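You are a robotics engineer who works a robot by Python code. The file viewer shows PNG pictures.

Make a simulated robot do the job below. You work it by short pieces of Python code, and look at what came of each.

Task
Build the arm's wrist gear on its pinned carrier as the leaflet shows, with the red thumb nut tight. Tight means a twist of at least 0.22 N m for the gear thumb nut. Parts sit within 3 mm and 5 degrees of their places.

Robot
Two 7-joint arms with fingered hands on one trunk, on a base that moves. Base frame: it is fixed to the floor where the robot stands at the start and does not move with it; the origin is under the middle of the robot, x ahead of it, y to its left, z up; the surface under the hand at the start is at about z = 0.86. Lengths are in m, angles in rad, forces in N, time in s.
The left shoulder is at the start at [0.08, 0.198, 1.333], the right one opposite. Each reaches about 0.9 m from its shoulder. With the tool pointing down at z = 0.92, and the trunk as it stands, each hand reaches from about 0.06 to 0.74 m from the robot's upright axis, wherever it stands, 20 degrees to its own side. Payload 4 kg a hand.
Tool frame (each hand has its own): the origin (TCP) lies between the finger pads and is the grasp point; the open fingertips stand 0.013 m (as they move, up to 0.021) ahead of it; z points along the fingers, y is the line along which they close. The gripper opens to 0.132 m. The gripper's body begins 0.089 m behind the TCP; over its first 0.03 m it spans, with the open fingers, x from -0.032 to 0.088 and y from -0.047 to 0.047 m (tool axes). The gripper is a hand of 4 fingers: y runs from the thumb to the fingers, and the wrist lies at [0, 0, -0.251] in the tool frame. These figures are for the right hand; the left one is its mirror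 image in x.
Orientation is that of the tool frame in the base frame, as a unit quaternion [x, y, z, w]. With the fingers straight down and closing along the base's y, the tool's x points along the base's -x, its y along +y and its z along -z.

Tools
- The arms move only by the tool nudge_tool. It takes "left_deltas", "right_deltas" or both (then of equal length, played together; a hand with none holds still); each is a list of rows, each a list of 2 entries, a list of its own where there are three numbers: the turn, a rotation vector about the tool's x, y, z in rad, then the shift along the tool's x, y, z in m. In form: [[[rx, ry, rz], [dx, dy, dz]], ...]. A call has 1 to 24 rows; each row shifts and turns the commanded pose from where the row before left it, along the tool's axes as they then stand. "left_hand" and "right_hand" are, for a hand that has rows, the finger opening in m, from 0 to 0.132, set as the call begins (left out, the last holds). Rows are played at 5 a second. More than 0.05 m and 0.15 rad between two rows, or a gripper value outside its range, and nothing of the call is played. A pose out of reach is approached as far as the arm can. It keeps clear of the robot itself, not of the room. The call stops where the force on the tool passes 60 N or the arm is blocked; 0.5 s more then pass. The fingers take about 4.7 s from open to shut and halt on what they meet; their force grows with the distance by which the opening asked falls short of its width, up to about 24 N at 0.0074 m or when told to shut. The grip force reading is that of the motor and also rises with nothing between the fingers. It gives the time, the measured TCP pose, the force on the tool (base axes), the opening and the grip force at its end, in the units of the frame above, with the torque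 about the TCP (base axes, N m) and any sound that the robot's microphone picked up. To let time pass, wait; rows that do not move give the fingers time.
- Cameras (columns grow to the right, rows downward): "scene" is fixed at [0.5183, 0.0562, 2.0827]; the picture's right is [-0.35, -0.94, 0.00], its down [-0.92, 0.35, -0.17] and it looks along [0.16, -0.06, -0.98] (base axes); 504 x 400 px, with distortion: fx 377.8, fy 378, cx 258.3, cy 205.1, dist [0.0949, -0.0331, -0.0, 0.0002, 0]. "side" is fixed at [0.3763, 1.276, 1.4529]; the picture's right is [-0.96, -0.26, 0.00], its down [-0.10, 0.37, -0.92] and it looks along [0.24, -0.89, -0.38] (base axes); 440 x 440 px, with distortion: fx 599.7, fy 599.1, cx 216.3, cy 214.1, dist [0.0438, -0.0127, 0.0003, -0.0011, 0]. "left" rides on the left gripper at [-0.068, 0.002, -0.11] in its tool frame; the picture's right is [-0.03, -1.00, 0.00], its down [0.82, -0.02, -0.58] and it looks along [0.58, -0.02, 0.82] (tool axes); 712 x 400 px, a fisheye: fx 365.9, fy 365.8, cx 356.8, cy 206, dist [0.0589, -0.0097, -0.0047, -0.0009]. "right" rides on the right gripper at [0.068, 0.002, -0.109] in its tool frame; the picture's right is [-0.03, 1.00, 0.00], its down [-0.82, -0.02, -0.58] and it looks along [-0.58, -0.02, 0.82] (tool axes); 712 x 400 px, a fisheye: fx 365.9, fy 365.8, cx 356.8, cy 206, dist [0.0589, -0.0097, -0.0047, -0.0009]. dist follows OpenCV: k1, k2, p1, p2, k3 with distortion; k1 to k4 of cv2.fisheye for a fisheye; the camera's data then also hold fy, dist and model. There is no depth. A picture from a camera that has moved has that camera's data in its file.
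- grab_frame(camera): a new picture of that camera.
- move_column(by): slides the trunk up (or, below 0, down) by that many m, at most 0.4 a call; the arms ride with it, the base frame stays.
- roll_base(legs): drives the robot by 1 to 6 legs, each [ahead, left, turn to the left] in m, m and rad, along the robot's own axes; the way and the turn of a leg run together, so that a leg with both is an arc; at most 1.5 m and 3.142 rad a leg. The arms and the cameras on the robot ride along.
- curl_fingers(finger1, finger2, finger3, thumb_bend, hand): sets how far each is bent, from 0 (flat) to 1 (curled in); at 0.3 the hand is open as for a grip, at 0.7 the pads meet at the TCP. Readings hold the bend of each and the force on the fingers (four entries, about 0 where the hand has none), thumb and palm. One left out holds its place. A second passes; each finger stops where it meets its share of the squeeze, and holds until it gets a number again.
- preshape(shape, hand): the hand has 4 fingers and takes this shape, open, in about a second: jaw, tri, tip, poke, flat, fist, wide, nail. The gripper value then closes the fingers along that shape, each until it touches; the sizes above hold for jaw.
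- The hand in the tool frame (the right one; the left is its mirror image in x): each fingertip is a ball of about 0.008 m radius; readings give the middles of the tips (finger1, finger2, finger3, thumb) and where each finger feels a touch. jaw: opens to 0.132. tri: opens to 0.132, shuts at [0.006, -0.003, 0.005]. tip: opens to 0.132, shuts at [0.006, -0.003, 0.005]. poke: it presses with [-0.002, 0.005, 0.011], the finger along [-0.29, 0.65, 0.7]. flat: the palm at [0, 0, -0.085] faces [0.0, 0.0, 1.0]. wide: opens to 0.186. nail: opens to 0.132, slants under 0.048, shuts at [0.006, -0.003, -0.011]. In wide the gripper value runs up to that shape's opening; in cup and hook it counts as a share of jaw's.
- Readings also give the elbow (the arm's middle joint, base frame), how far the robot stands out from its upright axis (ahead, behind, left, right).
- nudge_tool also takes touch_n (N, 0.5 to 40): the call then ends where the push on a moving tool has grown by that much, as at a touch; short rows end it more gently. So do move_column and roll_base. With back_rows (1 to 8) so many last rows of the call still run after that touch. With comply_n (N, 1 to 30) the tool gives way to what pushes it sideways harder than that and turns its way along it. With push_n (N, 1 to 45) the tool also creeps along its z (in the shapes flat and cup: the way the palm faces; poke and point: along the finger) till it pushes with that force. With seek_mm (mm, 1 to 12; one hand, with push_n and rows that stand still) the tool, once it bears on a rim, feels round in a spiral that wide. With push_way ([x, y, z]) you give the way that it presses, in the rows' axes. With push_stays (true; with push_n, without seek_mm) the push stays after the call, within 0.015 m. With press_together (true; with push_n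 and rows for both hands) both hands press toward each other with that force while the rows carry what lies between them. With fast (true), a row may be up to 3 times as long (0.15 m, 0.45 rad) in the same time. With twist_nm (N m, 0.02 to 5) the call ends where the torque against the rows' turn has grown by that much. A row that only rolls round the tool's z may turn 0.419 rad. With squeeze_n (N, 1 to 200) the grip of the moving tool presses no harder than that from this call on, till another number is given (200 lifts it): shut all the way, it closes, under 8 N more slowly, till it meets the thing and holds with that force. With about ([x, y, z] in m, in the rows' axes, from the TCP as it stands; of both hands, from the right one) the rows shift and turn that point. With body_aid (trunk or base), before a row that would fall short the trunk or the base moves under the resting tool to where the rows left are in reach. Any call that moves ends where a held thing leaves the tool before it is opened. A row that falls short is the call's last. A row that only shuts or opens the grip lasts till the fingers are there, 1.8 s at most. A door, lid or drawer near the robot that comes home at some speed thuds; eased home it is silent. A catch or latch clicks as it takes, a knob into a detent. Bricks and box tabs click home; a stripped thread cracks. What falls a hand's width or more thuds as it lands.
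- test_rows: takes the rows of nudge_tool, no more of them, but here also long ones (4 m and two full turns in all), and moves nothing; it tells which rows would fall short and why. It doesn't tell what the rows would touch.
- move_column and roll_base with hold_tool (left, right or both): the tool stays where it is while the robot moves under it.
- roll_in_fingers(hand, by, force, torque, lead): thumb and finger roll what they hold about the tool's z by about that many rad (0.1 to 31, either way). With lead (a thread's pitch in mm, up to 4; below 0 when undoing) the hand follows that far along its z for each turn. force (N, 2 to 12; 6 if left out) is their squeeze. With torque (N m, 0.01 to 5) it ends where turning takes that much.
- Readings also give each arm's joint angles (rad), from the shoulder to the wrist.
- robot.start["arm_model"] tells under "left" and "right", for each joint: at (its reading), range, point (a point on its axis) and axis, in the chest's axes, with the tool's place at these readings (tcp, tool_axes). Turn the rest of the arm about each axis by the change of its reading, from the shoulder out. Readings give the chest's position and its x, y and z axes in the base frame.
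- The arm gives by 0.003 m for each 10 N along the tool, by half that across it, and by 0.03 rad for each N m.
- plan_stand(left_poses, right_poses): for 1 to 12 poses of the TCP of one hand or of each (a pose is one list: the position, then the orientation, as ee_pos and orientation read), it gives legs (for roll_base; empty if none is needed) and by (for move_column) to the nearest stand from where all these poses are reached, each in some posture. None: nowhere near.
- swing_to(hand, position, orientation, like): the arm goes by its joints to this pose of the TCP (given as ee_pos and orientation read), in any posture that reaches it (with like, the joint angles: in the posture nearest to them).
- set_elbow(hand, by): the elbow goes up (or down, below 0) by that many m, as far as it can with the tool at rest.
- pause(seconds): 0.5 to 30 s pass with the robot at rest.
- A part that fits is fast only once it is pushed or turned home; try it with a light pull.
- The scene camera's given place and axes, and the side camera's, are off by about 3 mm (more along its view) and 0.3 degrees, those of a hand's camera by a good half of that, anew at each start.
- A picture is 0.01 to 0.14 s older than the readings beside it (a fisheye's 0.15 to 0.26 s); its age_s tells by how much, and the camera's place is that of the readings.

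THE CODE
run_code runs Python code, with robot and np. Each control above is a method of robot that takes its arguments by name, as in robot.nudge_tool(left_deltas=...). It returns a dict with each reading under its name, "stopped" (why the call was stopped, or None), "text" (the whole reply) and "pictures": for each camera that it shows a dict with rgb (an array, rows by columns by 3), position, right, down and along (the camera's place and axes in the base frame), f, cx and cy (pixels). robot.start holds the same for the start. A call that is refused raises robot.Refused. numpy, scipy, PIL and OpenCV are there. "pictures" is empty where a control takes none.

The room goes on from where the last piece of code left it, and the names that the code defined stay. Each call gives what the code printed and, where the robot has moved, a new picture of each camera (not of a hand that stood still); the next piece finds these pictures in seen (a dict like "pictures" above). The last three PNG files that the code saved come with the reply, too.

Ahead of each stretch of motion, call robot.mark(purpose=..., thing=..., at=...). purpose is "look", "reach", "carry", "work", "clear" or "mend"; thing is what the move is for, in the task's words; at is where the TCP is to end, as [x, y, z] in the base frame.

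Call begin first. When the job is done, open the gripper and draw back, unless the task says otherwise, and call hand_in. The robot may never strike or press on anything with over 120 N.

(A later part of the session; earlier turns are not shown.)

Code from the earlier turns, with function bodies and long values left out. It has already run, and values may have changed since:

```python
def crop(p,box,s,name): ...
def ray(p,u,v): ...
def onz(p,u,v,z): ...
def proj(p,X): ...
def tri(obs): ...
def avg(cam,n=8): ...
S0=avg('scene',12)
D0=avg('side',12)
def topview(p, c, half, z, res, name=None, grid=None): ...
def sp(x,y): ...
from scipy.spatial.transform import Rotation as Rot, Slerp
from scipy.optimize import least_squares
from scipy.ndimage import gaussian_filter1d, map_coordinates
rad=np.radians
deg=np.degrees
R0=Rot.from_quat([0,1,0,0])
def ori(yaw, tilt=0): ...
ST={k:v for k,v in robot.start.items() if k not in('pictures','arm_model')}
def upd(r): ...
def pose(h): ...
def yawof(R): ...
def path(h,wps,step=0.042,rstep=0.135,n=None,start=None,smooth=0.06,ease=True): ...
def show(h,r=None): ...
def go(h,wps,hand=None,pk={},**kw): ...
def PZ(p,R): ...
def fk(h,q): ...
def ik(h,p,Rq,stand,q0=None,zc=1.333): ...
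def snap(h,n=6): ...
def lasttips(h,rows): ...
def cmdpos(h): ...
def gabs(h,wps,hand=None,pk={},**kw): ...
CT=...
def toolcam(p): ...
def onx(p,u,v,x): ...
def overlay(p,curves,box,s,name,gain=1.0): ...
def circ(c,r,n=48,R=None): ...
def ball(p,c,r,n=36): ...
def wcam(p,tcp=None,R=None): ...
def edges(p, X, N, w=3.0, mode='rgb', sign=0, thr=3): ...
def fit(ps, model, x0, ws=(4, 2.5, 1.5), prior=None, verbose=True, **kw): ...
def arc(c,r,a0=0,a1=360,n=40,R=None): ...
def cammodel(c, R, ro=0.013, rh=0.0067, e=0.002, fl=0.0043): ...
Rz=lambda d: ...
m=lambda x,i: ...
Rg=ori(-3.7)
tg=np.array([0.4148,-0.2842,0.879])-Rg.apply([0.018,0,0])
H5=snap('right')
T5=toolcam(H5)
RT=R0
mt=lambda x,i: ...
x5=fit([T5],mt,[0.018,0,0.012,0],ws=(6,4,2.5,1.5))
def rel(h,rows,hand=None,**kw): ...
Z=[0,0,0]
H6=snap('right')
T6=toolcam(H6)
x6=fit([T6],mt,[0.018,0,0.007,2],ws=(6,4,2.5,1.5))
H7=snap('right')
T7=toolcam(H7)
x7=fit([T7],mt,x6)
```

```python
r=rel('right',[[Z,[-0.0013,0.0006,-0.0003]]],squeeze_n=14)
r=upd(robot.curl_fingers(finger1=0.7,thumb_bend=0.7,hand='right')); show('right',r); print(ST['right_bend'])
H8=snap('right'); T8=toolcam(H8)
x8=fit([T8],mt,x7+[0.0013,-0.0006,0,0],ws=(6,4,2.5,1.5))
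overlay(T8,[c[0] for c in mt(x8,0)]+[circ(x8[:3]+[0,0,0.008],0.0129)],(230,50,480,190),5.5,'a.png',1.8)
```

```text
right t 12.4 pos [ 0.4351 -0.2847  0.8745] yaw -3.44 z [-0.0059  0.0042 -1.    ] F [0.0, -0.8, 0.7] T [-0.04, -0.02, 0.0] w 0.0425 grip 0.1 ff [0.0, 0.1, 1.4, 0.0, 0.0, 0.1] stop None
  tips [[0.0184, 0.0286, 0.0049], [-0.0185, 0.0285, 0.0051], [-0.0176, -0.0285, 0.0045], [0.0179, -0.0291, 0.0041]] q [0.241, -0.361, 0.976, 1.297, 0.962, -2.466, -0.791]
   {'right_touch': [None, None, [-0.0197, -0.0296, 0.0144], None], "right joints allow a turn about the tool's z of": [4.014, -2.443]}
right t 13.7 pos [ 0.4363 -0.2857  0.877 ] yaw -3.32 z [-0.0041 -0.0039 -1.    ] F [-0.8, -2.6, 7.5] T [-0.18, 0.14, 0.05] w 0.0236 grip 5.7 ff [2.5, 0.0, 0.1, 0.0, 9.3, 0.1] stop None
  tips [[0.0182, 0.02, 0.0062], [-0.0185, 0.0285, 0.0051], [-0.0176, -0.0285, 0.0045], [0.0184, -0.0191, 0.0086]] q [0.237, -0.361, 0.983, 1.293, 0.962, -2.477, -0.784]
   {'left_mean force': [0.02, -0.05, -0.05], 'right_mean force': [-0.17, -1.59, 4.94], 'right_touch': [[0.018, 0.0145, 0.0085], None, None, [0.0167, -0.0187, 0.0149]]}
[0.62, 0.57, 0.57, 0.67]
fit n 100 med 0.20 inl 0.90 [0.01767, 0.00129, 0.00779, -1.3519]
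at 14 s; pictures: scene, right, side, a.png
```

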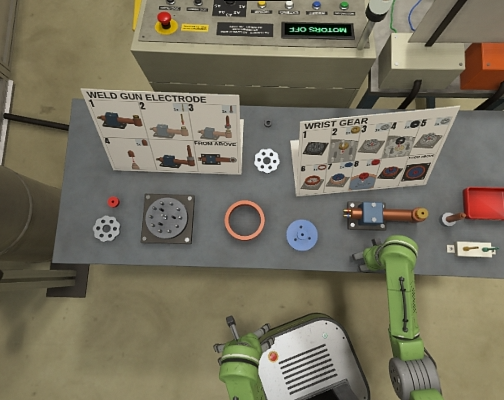

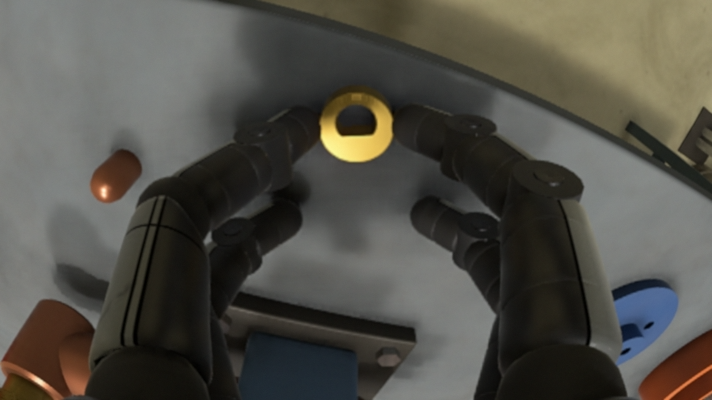

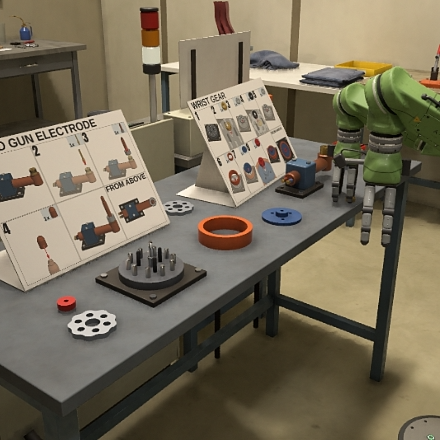

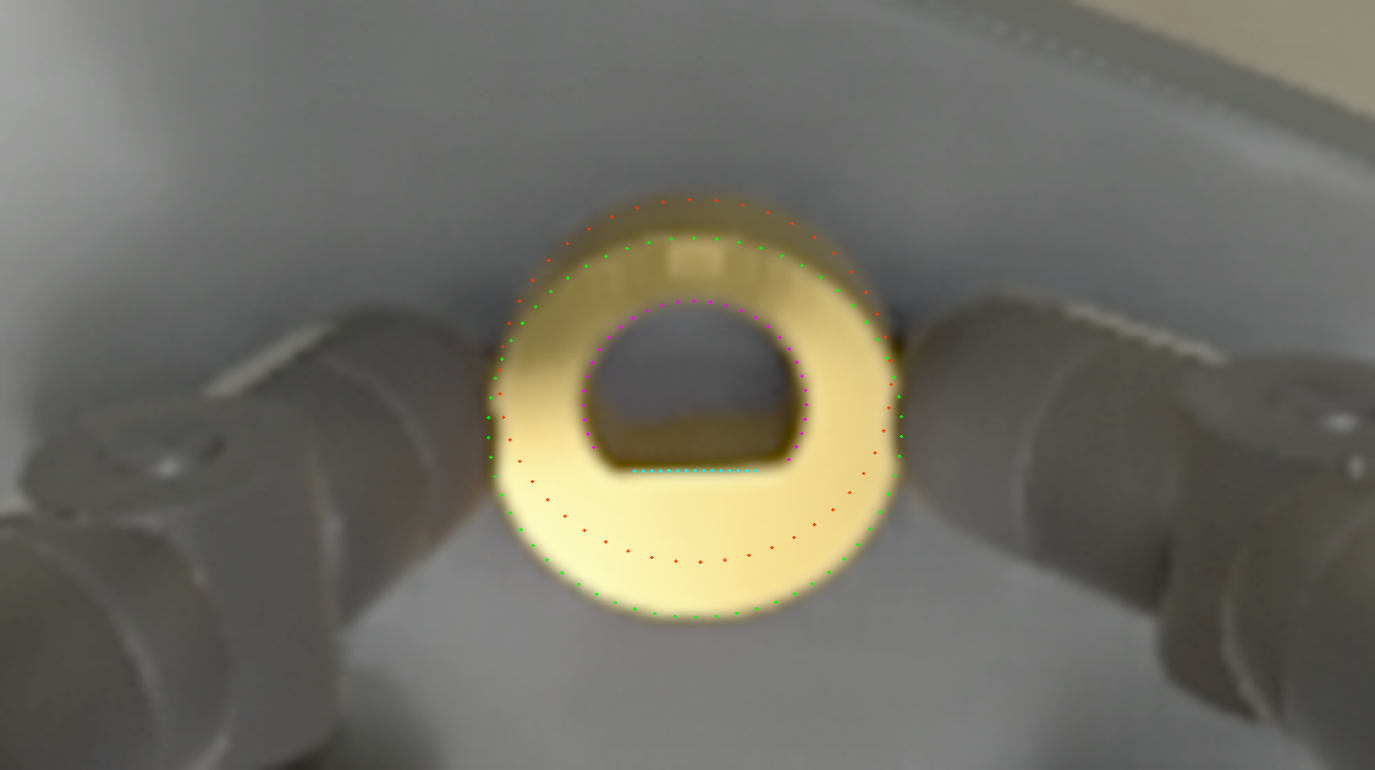

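```python
robot.mark(purpose='carry',thing='brass cam',at=[0.435,-0.285,0.885])
r=rel('right',[[Z,[0,0,-0.001]]]*2+[[Z,[0,0,-0.002]],[Z,[0,0,-0.003]],[Z,[0,0,-0.003]],[Z,Z]]); print(ST['right_bend'])
H9=snap('right'); T9=toolcam(H9)
mt6=lambda x,i:cammodel(x[:3],Rot.from_rotvec([rad(x[4]),rad(x[5]),0])*RT*Rz(x[3]),0.0129,0.0069,0.002,0.0044)
x9=fit([T9],mt6,[*x8,0,0],ws=(8,6,4,2.5,1.5))
_=fit([T8],mt6,[*x8,0,0]);_=fit([T7],mt6,[*x7,0,0])
overlay(T9,[c[0] for c in mt6(x9,0)],(230,50,480,190),5.5,'a.png',1.8)
```

```text
right t 15.1 pos [ 0.4374 -0.2851  0.8852] yaw -3.44 z [-0.0019  0.0021 -1.    ] F [-0.1, 0.4, -0.4] T [0.0, -0.03, 0.0] w 0.0227 grip 3.8 ff [4.5, 0.0, 0.0, 0.1, 4.3, 0.0] stop None
  tips [[0.0182, 0.0209, 0.0085], [-0.0185, 0.0285, 0.0051], [-0.0176, -0.0285, 0.0045], [0.018, -0.0173, 0.0098]] q [0.243, -0.372, 1.018, 1.283, 0.991, -2.505, -0.764]
   {'right_touch': [[0.0178, 0.0151, 0.0075], None, None, [0.0182, -0.0105, 0.0096]], "right joints allow a turn about the tool's z of": [4.014, -2.443]}
[0.61, 0.57, 0.57, 0.69]
fit n 100 med 0.15 inl 0.83 [0.01732, 0.00165, 0.00957, -0.53222, 0.41122, -0.10219]
fit n 101 med 0.21 inl 0.87 [0.01766, 0.0013, 0.00783, -1.40335, -0.01264, -0.02228]
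fit n 105 med 0.22 inl 0.88 [0.01623, 0.00083, 0.00576, -1.8431, -0.40982, -0.85649]
at 15 s; pictures: scene, right, side, a.png
```

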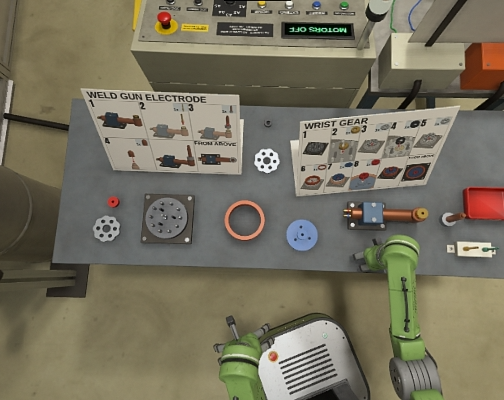

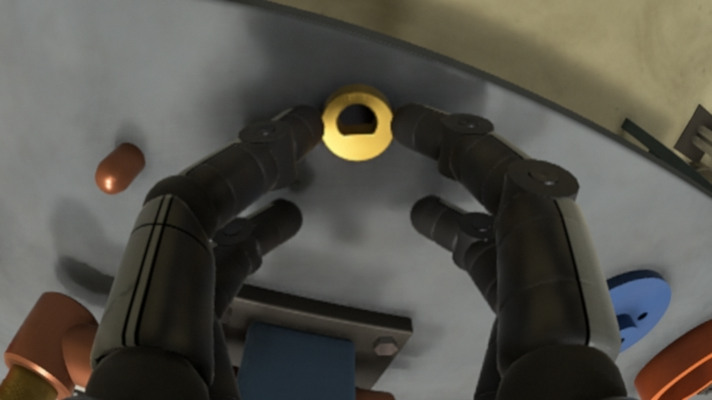

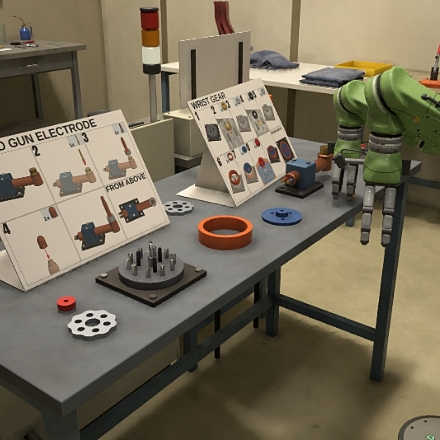

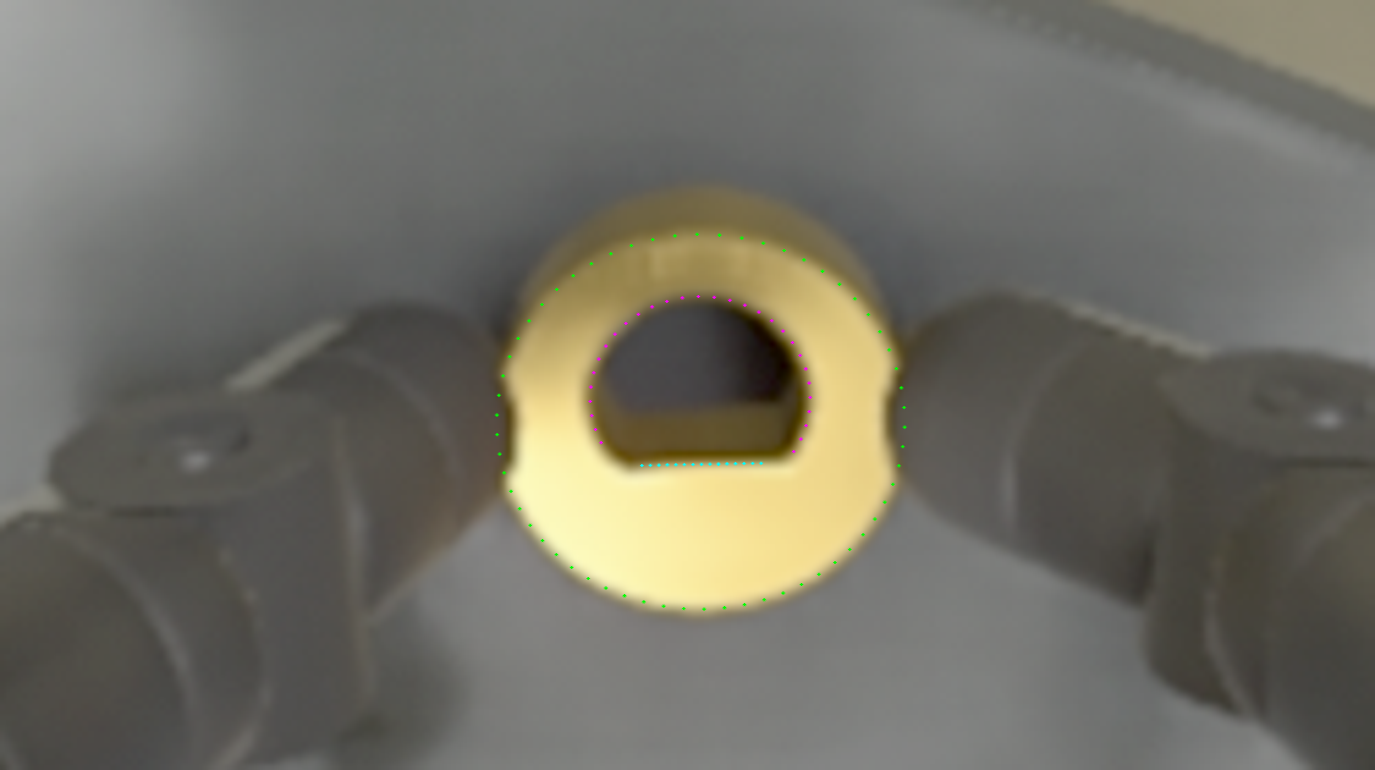

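```python
r=upd(robot.curl_fingers(finger2=0.36,finger3=0.36,hand='right')); show('right',r); print(ST['right_bend'])
```

```text
right t 16.2 pos [ 0.4375 -0.2852  0.8851] yaw -3.44 z [-0.0019  0.0021 -1.    ] F [0.3, -0.5, 0.0] T [0.0, -0.02, -0.03] w 0.0226 grip 4.5 ff [4.7, 0.0, 0.0, 0.0, 4.7, 0.0] stop None
  tips [[0.0182, 0.0209, 0.0085], [-0.0179, 0.0518, 0.006], [-0.0185, -0.0521, 0.0064], [0.0182, -0.0157, 0.0092]] q [0.243, -0.372, 1.018, 1.283, 0.991, -2.505, -0.764]
   {'left_mean force': [-0.02, -0.13, 0.14], 'right_mean force': [-0.18, -0.24, -0.52], 'right_touch': [[0.018, 0.0157, 0.0094], None, None, [0.0181, -0.0109, 0.0101]]}
[0.61, 0.43, 0.43, 0.7]
at 16 s; pictures: scene, side
```

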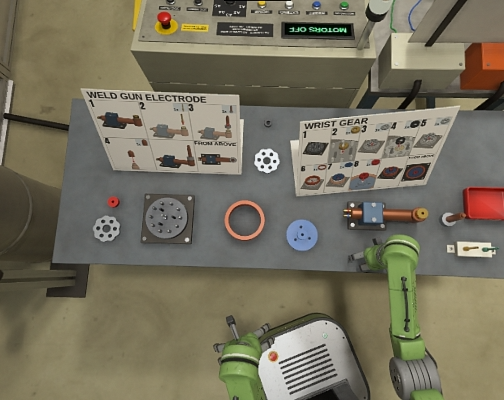

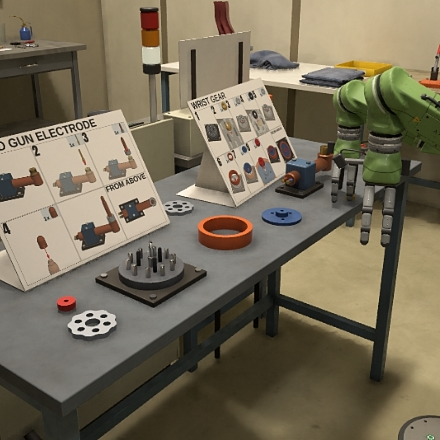

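```python
def polar(p,c,z,rs,n=360):
    a=np.linspace(0,2*np.pi,n,endpoint=False); im=p['f32'].mean(2); out=[]
    for r_ in rs:
        uv=proj(p,np.c_[c[0]+r_*np.cos(a),c[1]+r_*np.sin(a),np.full(n,z)]); out.append(map_coordinates(im,[uv[:,1],uv[:,0]],order=3))
    return a,np.mean(out,0)
def phase(p,c,z,rs,k,sg=1):
    a,v=polar(p,c,z,rs); f=np.mean(sg*v*np.exp(1j*k*a)); return deg(np.angle(f))/k,abs(f)
def discprofile(Rp=0.046,rr=0.0045,e=0.002,n=144):
    t=np.linspace(0,2*np.pi,n,endpoint=False)
    zc=Rp*np.exp(1j*t)-e*np.exp(10j*t); nn=Rp*np.exp(1j*t)-10*e*np.exp(10j*t); nn/=abs(nn); q=zc-rr*nn
    return np.c_[q.real,q.imag,0*t],np.c_[nn.real,nn.imag,0*t]
def discmodel(c,R,Rp=0.046,rr=0.0045,rc=0.0135,Rh=0.027,rh=0.0057,dh=0,e=0.002):
    c=np.array(c); X,N=discprofile(Rp,rr,e)
    return [(c+R.apply(X),R.apply(N),{}),(*arc(c,rc,n=40,R=R),{})]+[(*arc(c+(R*Rz(60*k+dh)).apply([Rh,0,0]),rh,n=20,R=R),{}) for k in range(6)]
DD={}
for n,uv in [('A',(106,228)),('B',(266.5,160))]:
    g=onz(S0,*uv,0.869); ph=phase(S0,g,0.869,[0.025,0.027,0.029],6,-1); pl=phase(S0,g,0.869,[0.040,0.042,0.044],9,-1)
    print(n,g,'holes',ph,'valley',pl)
    cands=[(abs((ph[0]+60*k-pl[0]+20)%40-20),ph[0]+60*k) for k in range(2)]; print(cands)
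    DD[n]=fit([S0],lambda x,i:discmodel([x[0],x[1],0.869],Rz(x[2]),x[3],0.0045,x[4],x[5],x[6],x[7]),[g[0],g[1],min(cands)[1],0.046,0.0135,0.027,0.0057,0],ws=(1.2,1,1))
g=onz(S0,130+583/16-0.5,185+527/16-0.5,0.881); print(g)
H9=snap('right'); T9=toolcam(H9)
x9=fit([T9],mt6,x9,ws=(8,6,4,2.5,1.5))
overlay(T9,[c[0] for c in mt6(x9,0)],(130,50,580,290),3,'a.png',1.8)
```

```text
A [0.8179 0.4615 0.869 ] holes (np.float64(7.629857544798095), np.float64(36.90456093806209)) valley (np.float64(7.2758728591525585), np.float64(12.664107990954195))
[(np.float64(0.35398468564553554), np.float64(7.629857544798095)), (np.float64(19.646015314354457), np.float64(67.6298575447981))]
fit n 304 med 0.10 inl 1.00 [0.81763, 0.46151, 7.21651, 0.04489, 0.01288, 0.02602, 0.00596, 0.3771]
B [ 0.8503 -0.0972  0.869 ] holes (np.float64(3.6357586176055015), np.float64(54.54084741204403)) valley (np.float64(-16.538960315247227), np.float64(21.19311049539544))
[(np.float64(19.825281067147273), np.float64(3.6357586176055015)), (np.float64(0.174718932852727), np.float64(63.635758617605504))]
fit n 304 med 0.10 inl 1.00 [0.85011, -0.09672, 63.46954, 0.04517, 0.01277, 0.02589, 0.00569, 0.07203]
[0.7813 0.2727 0.881 ]
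fit n 100 med 0.27 inl 0.80 [0.0172, 0.0027, 0.0103, 0.38244, -0.70615, -0.44921]
at 16 s; pictures: a.png
```

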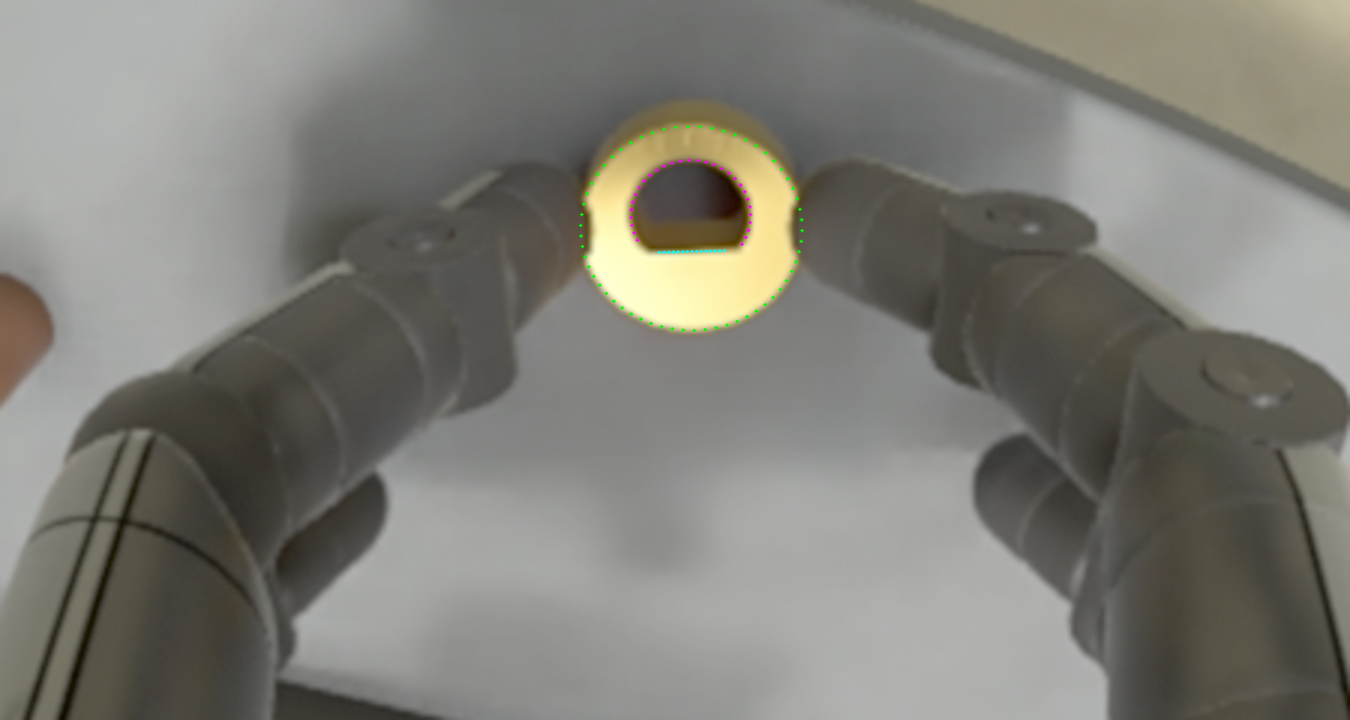

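```python
STAND=np.array([0.35,0.24,0])
CC=np.array([0.7813,0.2727]); CY=-112.4
Rc=ori(CY); tR=np.array([*CC,0.975])-Rc.apply([0.0192,0.0027,0])-STAND
tL=np.array([0.80,0.53,0.965])-STAND
cR=cmdpos('right'); cL=cmdpos('left')
wR=[(cR+[0,0.02,0.06],ori(-12)),(tR,Rc)]
rR=path('right',wR,start=(cR,pose('right')[1]),step=0.03,rstep=0.14); rL=path('left',[(tL,ori(-5))],n=8,start=(cL,pose('left')[1]))
rL+= [[Z,Z]]*(len(rR)-len(rL))
print(tR,tL,len(rR)); print(robot.test_rows(left_deltas=rL,right_deltas=rR)['text'])
```

```text
[0.4215 0.016  0.975 ] [0.45  0.29  0.965] 16
left hand would fall short: row 5 (row 5: the arm would meet the robot's body; short by 0.004 m and 0.0 rad; another posture of the arm reaches the last pose; with body_aid the robot looks for a place from which the rows are in reach)
left fingertips at the last pose, as now bent (base frame): [[0.474, 0.362, 0.96], [0.438, 0.365, 0.96], [0.425, 0.218, 0.961], [0.461, 0.215, 0.961]]
right fingertips at the last pose, as now bent (base frame): [[0.448, 0.024, 0.967], [0.463, -0.021, 0.969], [0.367, 0.019, 0.969], [0.414, 0.039, 0.965]]
at 16 s; pictures: scene, side
```

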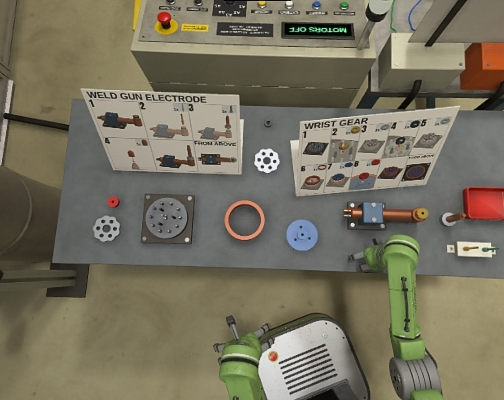

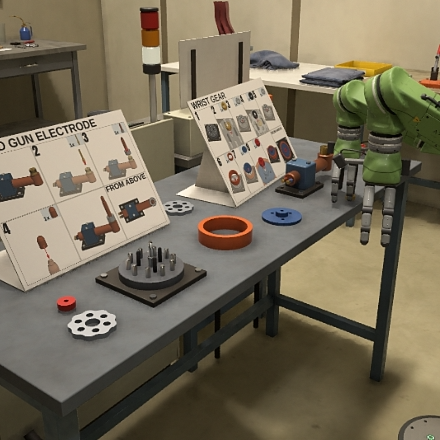

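```python
for wL in ([([0.44,0.19,0.972],ori(-2)),([0.47,0.28,0.965],ori(-5))],[([0.46,0.19,0.972],ori(-2)),([0.49,0.28,0.965],ori(-5))],[([0.49,0.28,0.965],ori(-5))]):
    rL=path('left',wL,n=9,start=(cL,pose('left')[1]),smooth=0.12); rL+= [[Z,Z]]*(len(rR)-len(rL))
    print(robot.test_rows(left_deltas=rL,right_deltas=rR)['text'].split('\n')[0])
```

```text
every row is in reach
every row is in reach
every row is in reach
at 16 s; pictures: scene, side
```

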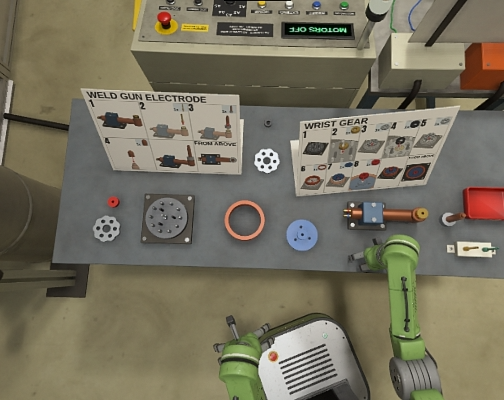

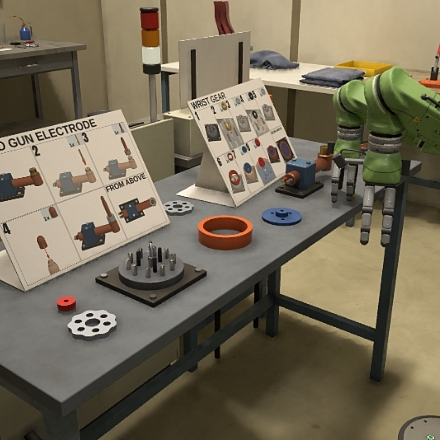

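```python
robot.mark(purpose='carry',thing='brass cam',at=(tR+STAND).tolist())
r=upd(robot.nudge_tool(left_deltas=rL,right_deltas=rR)); show('right',r); show('left')
if r['stopped'] is None and ST['right_finger forces'][0]>2:
    r=upd(robot.roll_base(legs=[[0.345,0.24,0.0]])); show('right',r); show('left'); print(ST['robot x, y, heading'],ST['chest position'])
    r=upd(robot.pause(seconds=0.5)); show('right')
    H10=snap('right',8); L1=snap('left',8); c10=cmdpos('right'); print(c10)
```

```text
right t 20.7 pos [0.4213 0.0131 0.9743] yaw -112.33 z [-0.0022  0.0033 -1.    ] F [-0.5, 0.0, 0.2] T [0.02, 0.01, -0.03] w 0.0226 grip 4.5 ff [4.6, 0.0, 0.0, 0.0, 4.6, 0.0] stop None
  tips [[0.0182, 0.0209, 0.0085], [-0.0179, 0.0518, 0.006], [-0.0179, -0.0528, 0.0053], [0.0182, -0.0157, 0.0092]] q [-0.555, -0.391, 1.552, 0.801, 1.042, -2.571, 1.986]
   {'right_touch': [[0.0186, 0.0153, 0.0094], None, None, [0.0183, -0.0106, 0.0097]], "left joints allow a turn about the tool's z of": [0.175, -6.109], "right joints allow a turn about the tool's z of": [1.047, -5.236]}
left t 20.7 pos [0.4893 0.2781 0.9659] yaw -5.04 z [-0.0003 -0.006  -1.    ] F [-0.3, 0.0, 0.2] T [-0.03, -0.04, 0.0] w 0.1318 grip 0.0 ff [0.1, 0.0, 0.0, 0.0, 0.0, 0.0] stop None
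  tips [[-0.0177, 0.0736, 0.0049], [0.0177, 0.074, 0.0042], [0.0181, -0.0736, 0.005], [-0.018, -0.0735, 0.0056]] q [0.197, -0.302, 1.466, 0.784, 2.129, 2.541, -2.871]
right t 23.9 pos [0.7671 0.2547 0.9748] yaw -112.27 z [-0.0044 -0.0006 -1.    ] F [0.4, 0.4, 0.1] T [0.01, 0.01, 0.02] w 0.0226 grip 4.9 ff [4.7, 0.1, 0.1, 0.0, 4.6, 0.0] stop None
  tips [[0.0182, 0.0209, 0.0085], [-0.0179, 0.0518, 0.006], [-0.0179, -0.0528, 0.0053], [0.0182, -0.0157, 0.0092]] q [-0.555, -0.389, 1.553, 0.799, 1.042, -2.571, 1.988]
   {'right_touch': [[0.0173, 0.0149, 0.009], None, None, [0.0171, -0.0108, 0.0098]]}
left t 23.9 pos [0.8331 0.5199 0.965 ] yaw -4.93 z [-0.0023 -0.0059 -1.    ] F [0.4, 0.4, 0.1] T [0.04, -0.03, 0.0] w 0.1318 grip 0.0 ff [0.0, 0.0, 0.0, 0.0, 0.0, 0.0] stop None
  tips [[-0.0177, 0.0736, 0.0049], [0.0177, 0.074, 0.0042], [0.0181, -0.0736, 0.005], [-0.018, -0.0735, 0.0056]] q [0.197, -0.304, 1.468, 0.784, 2.129, 2.541, -2.873]
[0.3467, 0.2416, 0.006] [0.3482, 0.2404, 1.3336]
right t 24.4 pos [0.7669 0.2545 0.9748] yaw -112.27 z [-0.0044 -0.0006 -1.    ] F [-0.8, 0.1, -0.3] T [0.02, 0.01, 0.0] w 0.0226 grip 4.7 ff [4.7, 0.1, 0.0, 0.0, 4.6, 0.0] stop None
  tips [[0.0182, 0.0209, 0.0085], [-0.0179, 0.0518, 0.006], [-0.0179, -0.0528, 0.0053], [0.0182, -0.0157, 0.0092]] q [-0.555, -0.387, 1.552, 0.798, 1.042, -2.571, 1.986]
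[0.7663 0.2543 0.975 ]
at 24 s; pictures: scene, right, left, side
```

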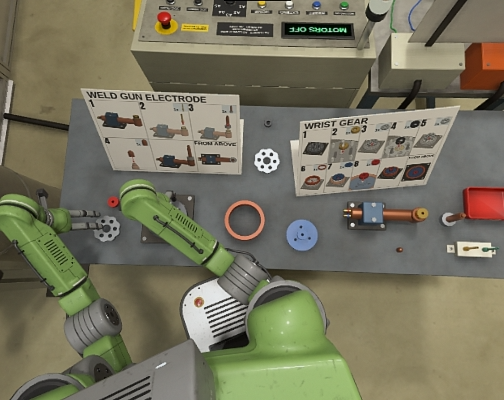

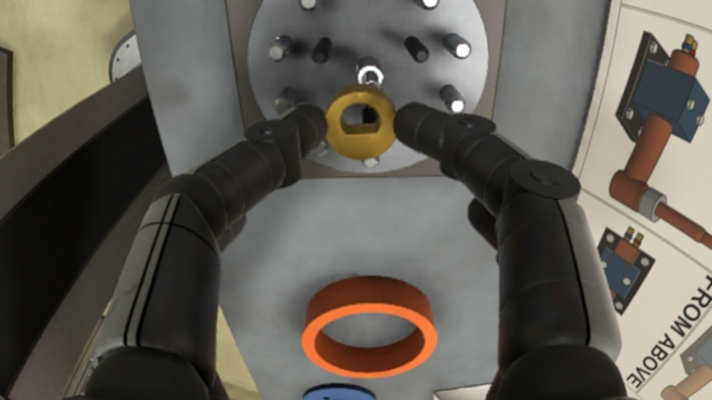

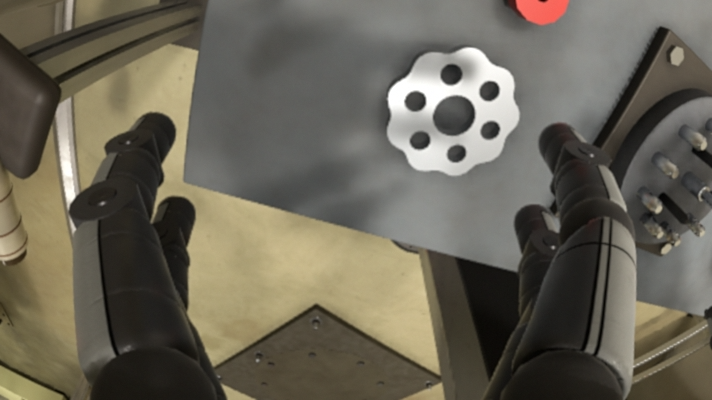

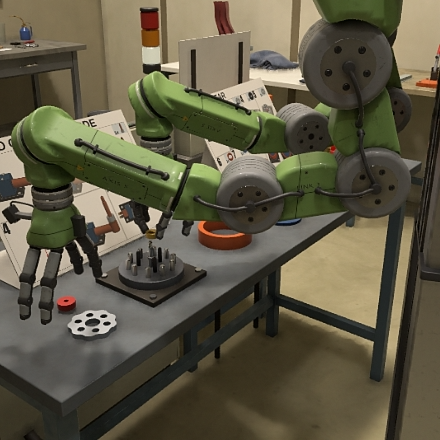

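```python
overlay(H10,[],(230,0,510,190),5,'a.png',1.2)
overlay(H10,[],(340,45,400,105),15,'b.png',1.0)
overlay(L1,[],(590,70,712,270),5,'c.png',1.2)
```

```text
at 24 s; pictures: a.png, b.png, c.png
```

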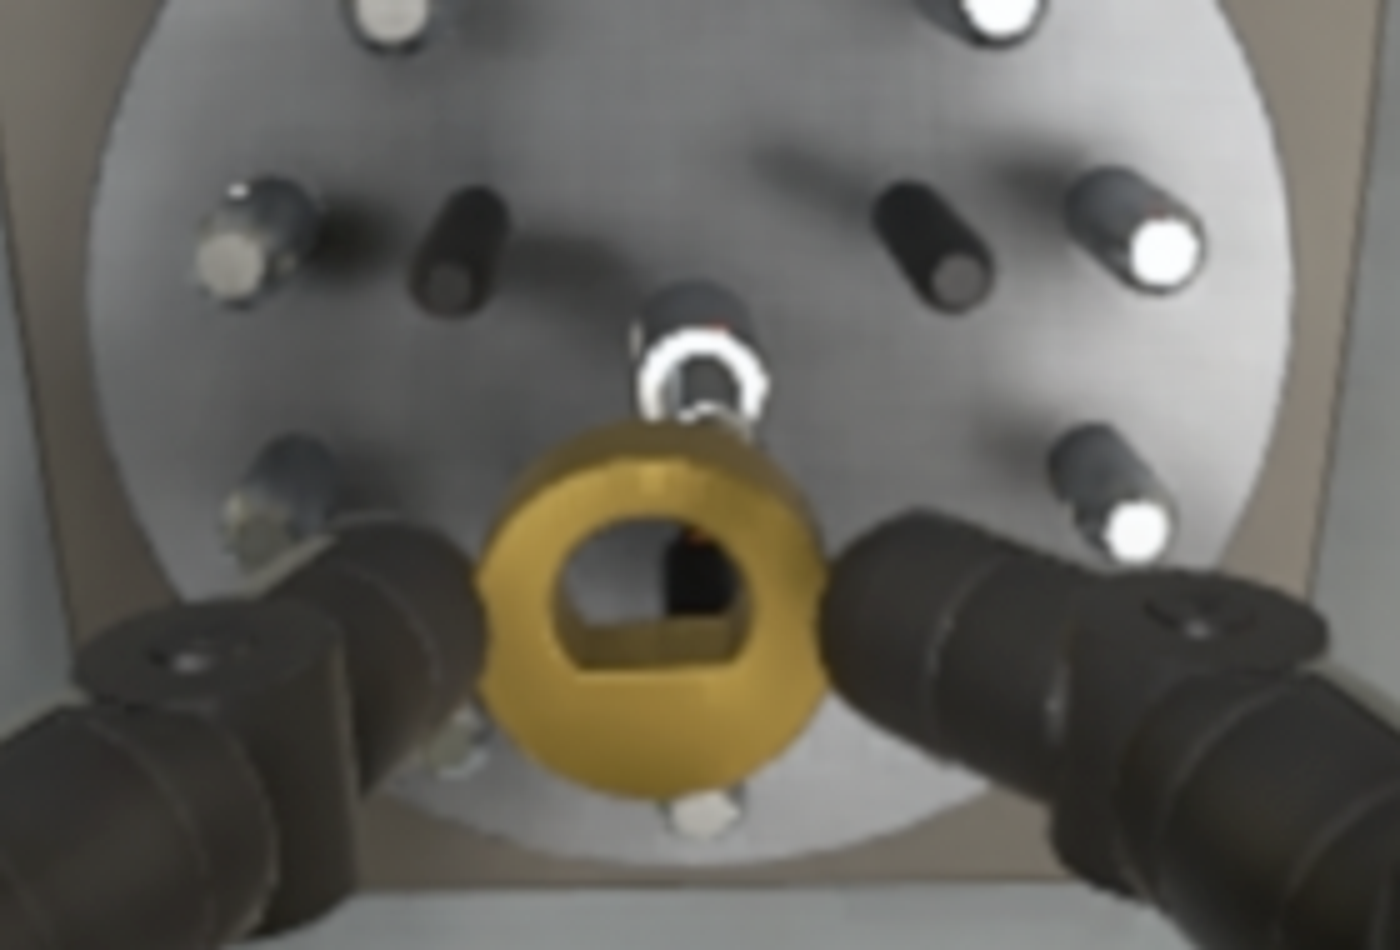

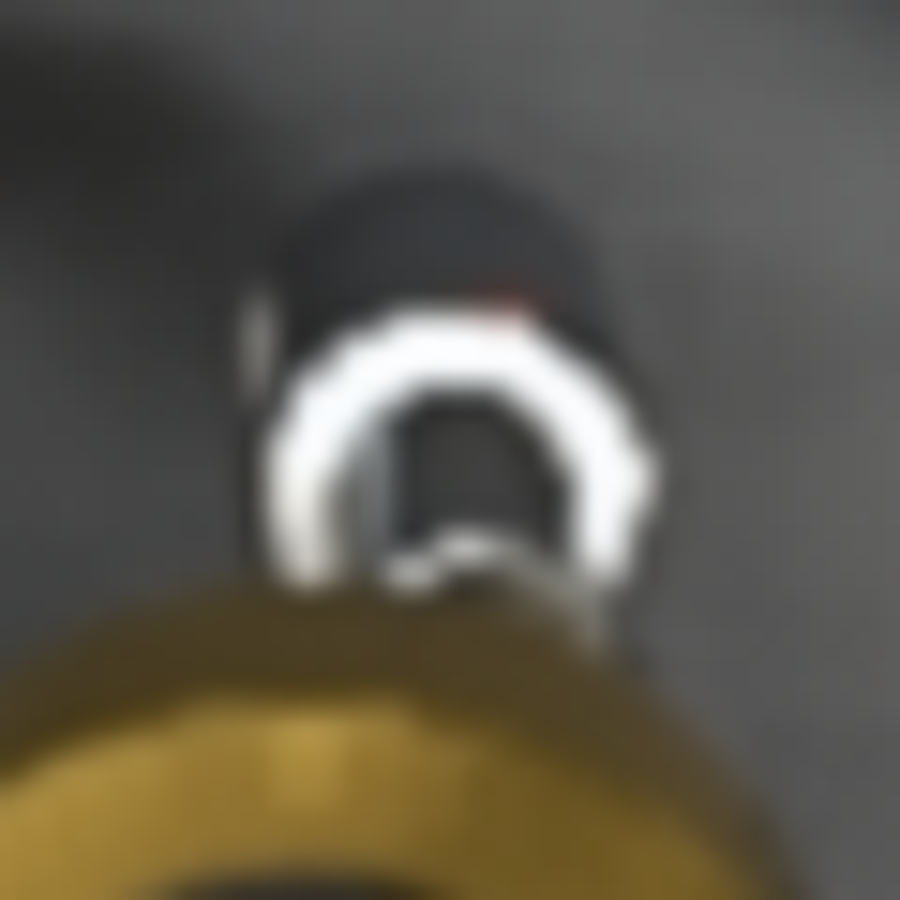

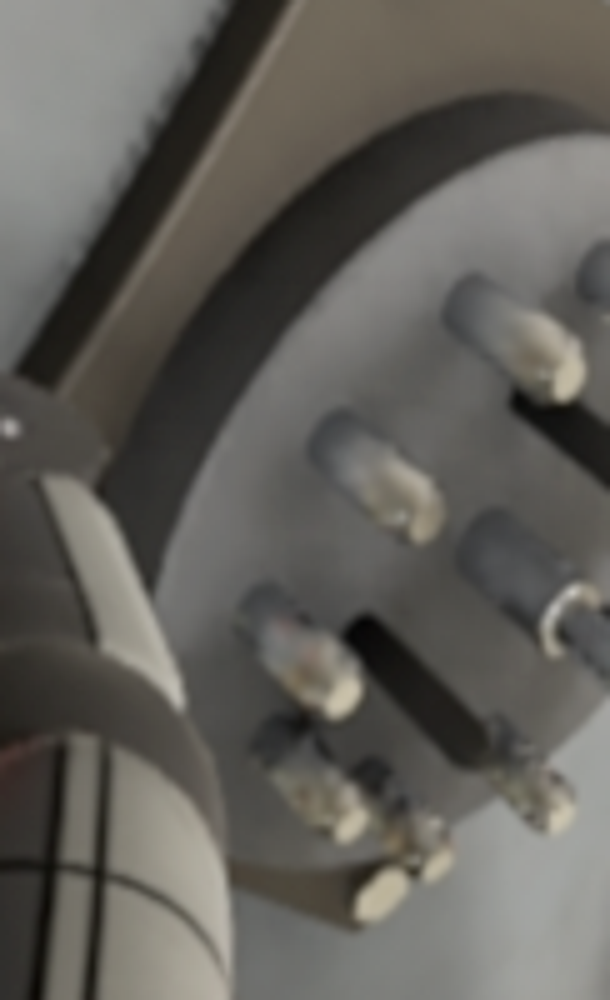

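```python
CT['left']=dict(position=np.array([-0.068,0.002,-0.110]),right=np.array([-0.0245,-0.9997,0.0]),down=np.array([0.8160,-0.020,-0.5776]),along=np.array([0.5774,-0.0140,0.8163]))
def un(o,s): return lambda x,y:(o[0]+(x+0.5)/s-0.5,o[1]+(y+0.5)/s-0.5)
uH,uL,uD=un((230,0),5),un((590,70),5),un((90,230),11)
OB=[[('rt',0,uH(702,808)),('rt',72,uH(1136,530)),('rt',108,uH(1163,252)),('rt',144,uH(1000,5)),('rt',216,uH(389,10)),('rt',252,uH(231,263)),('rt',288,uH(258,537)),('rt',324,uH(447,740)),('bt',120,uH(959,279)),('bt',240,uH(446,285)),('sh',0,uH(703,390)),('bb',120,uH(906,213)),('bb',240,uH(478,217))],
 [('rb',180,uL(338,440)),('rt',180,uL(428,520)),('rb',144,uL(470,305)),('rt',144,uL(570,380)),('rb',216,uL(262,610)),('rt',216,uL(345,697)),('rb',252,uL(275,738)),('rt',252,uL(352,822)),('rt',288,uL(440,862)),('rt',324,uL(560,815)),('sh',0,uL(574,622))],
 [('rb',216,uD(640,516)),('rt',216,uD(637,408)),('rb',252,uD(798,495)),('rt',252,uD(798,385)),('rb',288,uD(904,437)),('rt',288,uD(905,325)),('rt',324,uD(920,262)),('rb',0,uD(843,308)),('rt',0,uD(842,203)),('rt',36,uD(703,180)),('rt',72,uD(550,203)),('rt',108,uD(441,252)),('rt',144,uD(418,318)),('rb',144,uD(424,428)),('rt',180,uD(487,380)),('rb',180,uD(493,492)),('bb',0,uD(771,345)),('bt',0,uD(767,193)),('bb',120,uD(538,387)),('bt',120,uD(528,233)),('bb',240,uD(716,458)),('bt',240,uD(712,303)),('sh',0,uD(668,297)),('top',0,uD(662,128))]]
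W10=wcam(H10); cams=[W10,L1,D0]
def mp(k,a,s):
    r_,h_={'rt':(s[0],s[1]),'rb':(s[0],0),'bt':(s[2],s[3]),'bb':(s[2],0),'sh':(0,s[4]),'top':(0,s[5])}[k]
    return [r_*np.cos(rad(a)),r_*np.sin(rad(a)),h_]
def f(x):
    out=[]
    for i,(p,ob) in enumerate(zip(cams,OB)):
        d=x[10+6*i:16+6*i]; X=(Rot.from_rotvec(d[3:])*Rz(x[3])).apply([mp(k,a,x[4:10]) for k,a,_ in ob])+x[:3]+d[:3]
        out+=[((proj(p,X)-[o[2] for o in ob])/0.5).ravel(),d[:3]/[0.0015,0.002,0.006][i],d[3:]/0.005]
    return np.concatenate(out)
s=least_squares(f,np.r_[0.781,0.273,0.881,-112.4,0.045,0.022,0.026,0.03,0.02,0.052,np.zeros(18)],x_scale='jac',loss='soft_l1')
print(s.x[:10],s.x[10:].reshape(3,6),np.sqrt(np.mean(s.fun**2))); SH=s.x[4:10].copy(); CW=s.x[:4].copy()
def rod(p,c,R,r_,z0,z1,n=10):
    # silhouette lines of an upright cylinder
    ax=R.apply([0,0,1.0]); v=np.array(p['position'])-c; v-=ax*(v@ax); d=np.linalg.norm(v); v/=d; t=np.cross(ax,v); k=r_/d
    return np.vstack([c+r_*(k*v+sg*np.sqrt(1-k*k)*t)+np.outer(np.linspace(z0,z1,n),ax) for sg in (1,-1)])
def carmodel(c,R,rt=0.0032,rb=0.0021,ro=0.065,sh=SH):
    c=np.array(c)
    return [(*arc(c,ro,n=120,R=R),{})]+[(*arc(c+R.apply(mp('rt',36*k,sh)),rt,n=14,R=R),{}) for k in range(10)]+[(*arc(c+R.apply(mp('bt',120*k,sh)),rb,n=10,R=R),{'thr':1.5}) for k in range(3)]
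def P6(x,base=None): return np.array(x[:3]),Rot.from_rotvec([rad(x[4]),rad(x[5]),0])*(base if base is not None else RT)*Rz(x[3])
T10=toolcam(H10)
ct=H10['R'].inv().apply(CW[:3]+s.x[10:13]-H10['tcp']); print(ct)
xc=fit([T10],lambda x,i:carmodel(*P6(x),*x[6:9]),[*ct,CW[3]-yawof(H10['R']),0,0,0.0032,0.0021,0.065],ws=(2,1.5,1.2),prior=lambda x:[x[4]*0.5,x[5]*0.5])
x10=fit([T10],mt6,x9)
c_,R_=P6(xc)
overlay(T10,[c[0] for c in carmodel(c_,R_,*xc[6:9])]+[circ(c_+R_.apply([0,0,SH[4]]),0.006,24,R_),circ(c_,0.006,24,R_)]+[c[0] for c in mt6(x10,0)],(230,0,510,190),5,'a.png',1.2)
```

```text
[   0.7812    0.2704    0.8899 -112.6199    0.046     0.0216    0.026
    0.0314    0.022     0.0542] [[ 0.0003 -0.0001 -0.001   0.0046 -0.0011  0.0003]
 [-0.001  -0.      0.0014  0.0005 -0.0034 -0.0011]
 [ 0.0054  0.0019  0.0029  0.0014 -0.0008  0.0007]] 0.6132470636043608
[0.0203 0.0078 0.0858]
fit n 169 med 0.20 inl 0.91 [0.02006, 0.00772, 0.08531, -0.31411, 0.07568, -0.06645, 0.00312, 0.00212, 0.06489]
fit n 95 med 0.24 inl 0.83 [0.01766, 0.00282, 0.00923, 3.34777, -1.65481, 0.4232]
at 24 s; pictures: a.png
```

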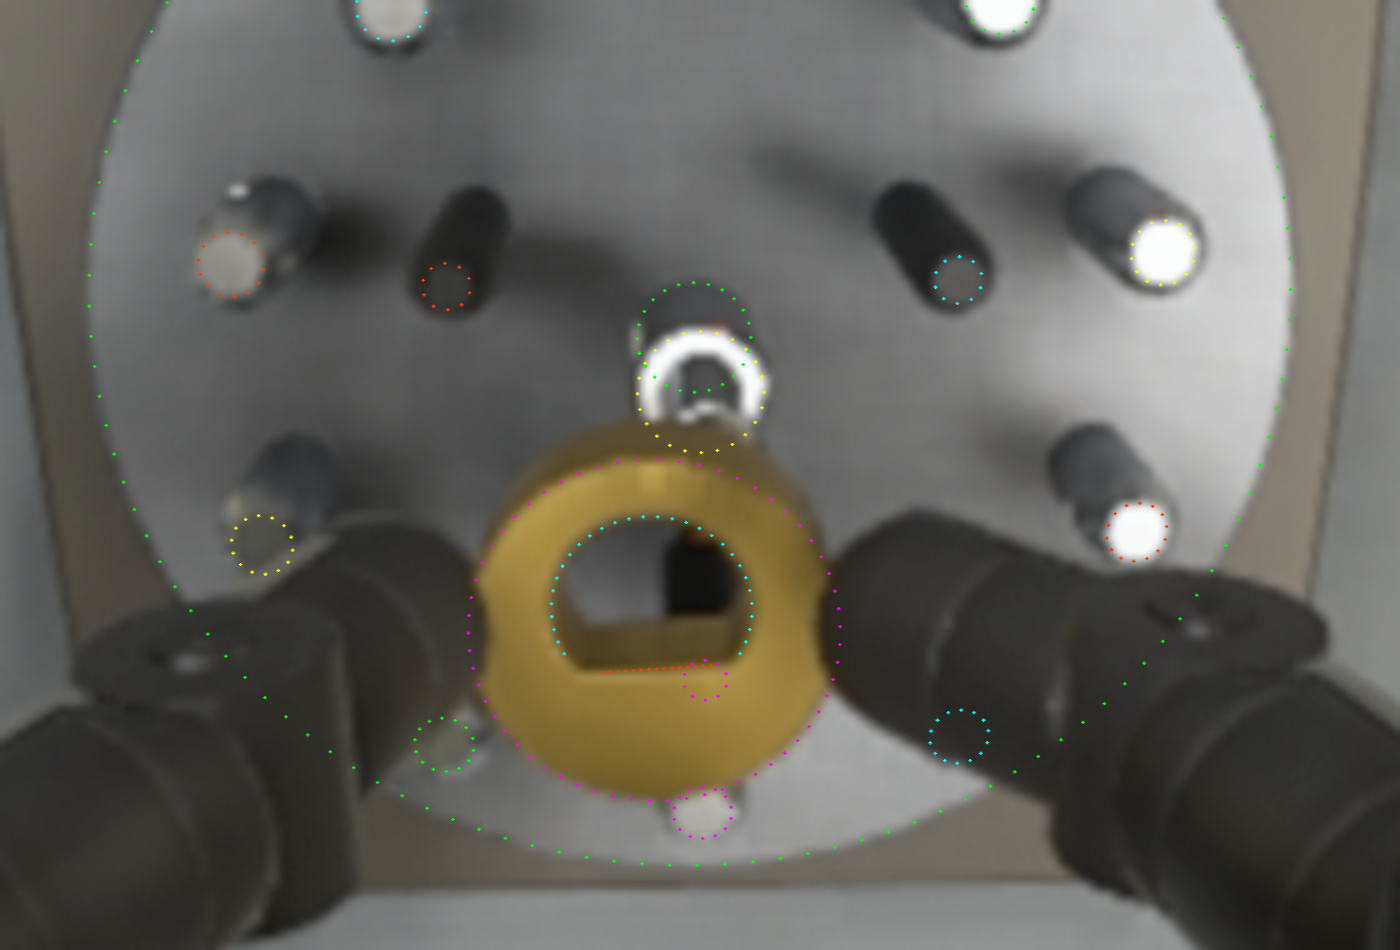

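```python
robot.mark(purpose='carry',thing='brass cam',at=[0.7712,0.2530,0.909])
def move_tool(h,dt,rv=Z,about=Z,n=3,tail=2,**kw):
    # rigid motion given in the present tool frame: turn rv about the point 'about', and shift dt
    Rr=Rot.from_rotvec(rv); t=np.array(dt)+np.array(about)-Rr.apply(about)
    rows=path(h,[(t,Rr)],n=n,start=(np.zeros(3),Rot.identity()))+[[Z,Z]]*tail
    return rel(h,rows,**kw)
r=move_tool('right',[0.0000,0.0049,0.009],[0,0,rad(1.5)],[0.0195,0.0028,0])
H11=snap('right'); T11=toolcam(H11)
def fitcar(T,x0,ws=(4,2.5,1.5,1.2),base=None,tw=0.5):
    return fit([T],lambda x,i:carmodel(*P6(x,base),0.00312,0.00212,0.0649),x0,ws=ws,prior=lambda x:[x[4]*tw,x[5]*tw])
xc=fitcar(T11,[0.0201,0.0028,0.0763,1.2,0,0])
x11=fit([T11],mt6,x10,prior=lambda x:[x[4]*0.3,x[5]*0.3])
def showcar(T,xc,extra,box=(230,0,510,220),s=4.5,base=None,name='a.png'):
    c_,R_=P6(xc,base)
    overlay(T,[np.vstack([c[0] for c in carmodel(c_,R_)]),np.vstack([circ(c_+R_.apply([0,0,SH[4]]),0.006,24,R_),circ(c_+R_.apply([0,0,SH[5]]),0.0035,16,R_)])]+([np.vstack([c[0] for c in extra])] if extra else []),box,s,name,1.2)
showcar(T11,xc,mt6(x11,0))
```

```text
right t 25.5 pos [0.7709 0.2536 0.9663] yaw -113.57 z [-0.0044 -0.0005 -1.    ] F [-0.7, 0.9, -0.4] T [0.0, -0.03, -0.01] w 0.0226 grip 4.6 ff [4.6, 0.0, 0.0, 0.0, 4.6, 0.0] stop None
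  tips [[0.0182, 0.0209, 0.0085], [-0.0179, 0.0518, 0.006], [-0.0179, -0.0528, 0.0053], [0.0182, -0.0157, 0.0092]] q [-0.546, -0.37, 1.515, 0.801, 1.018, -2.539, 1.977]
   {'left_mean force': [-0.45, -0.19, 0.71], 'right_mean force': [-0.28, 0.36, -0.59], 'right_touch': [[0.0179, 0.0144, 0.0082], None, None, [0.0179, -0.0106, 0.0098]], "right joints allow a turn about the tool's z of": [1.047, -5.236]}
fit n 175 med 0.19 inl 0.84 [0.01947, 0.00325, 0.07617, 1.04881, -0.04624, 0.08048]
fit n 95 med 0.26 inl 0.86 [0.01774, 0.00283, 0.00898, 2.48663, -1.7464, 0.5536]
at 26 s; pictures: scene, right, side, a.png
```

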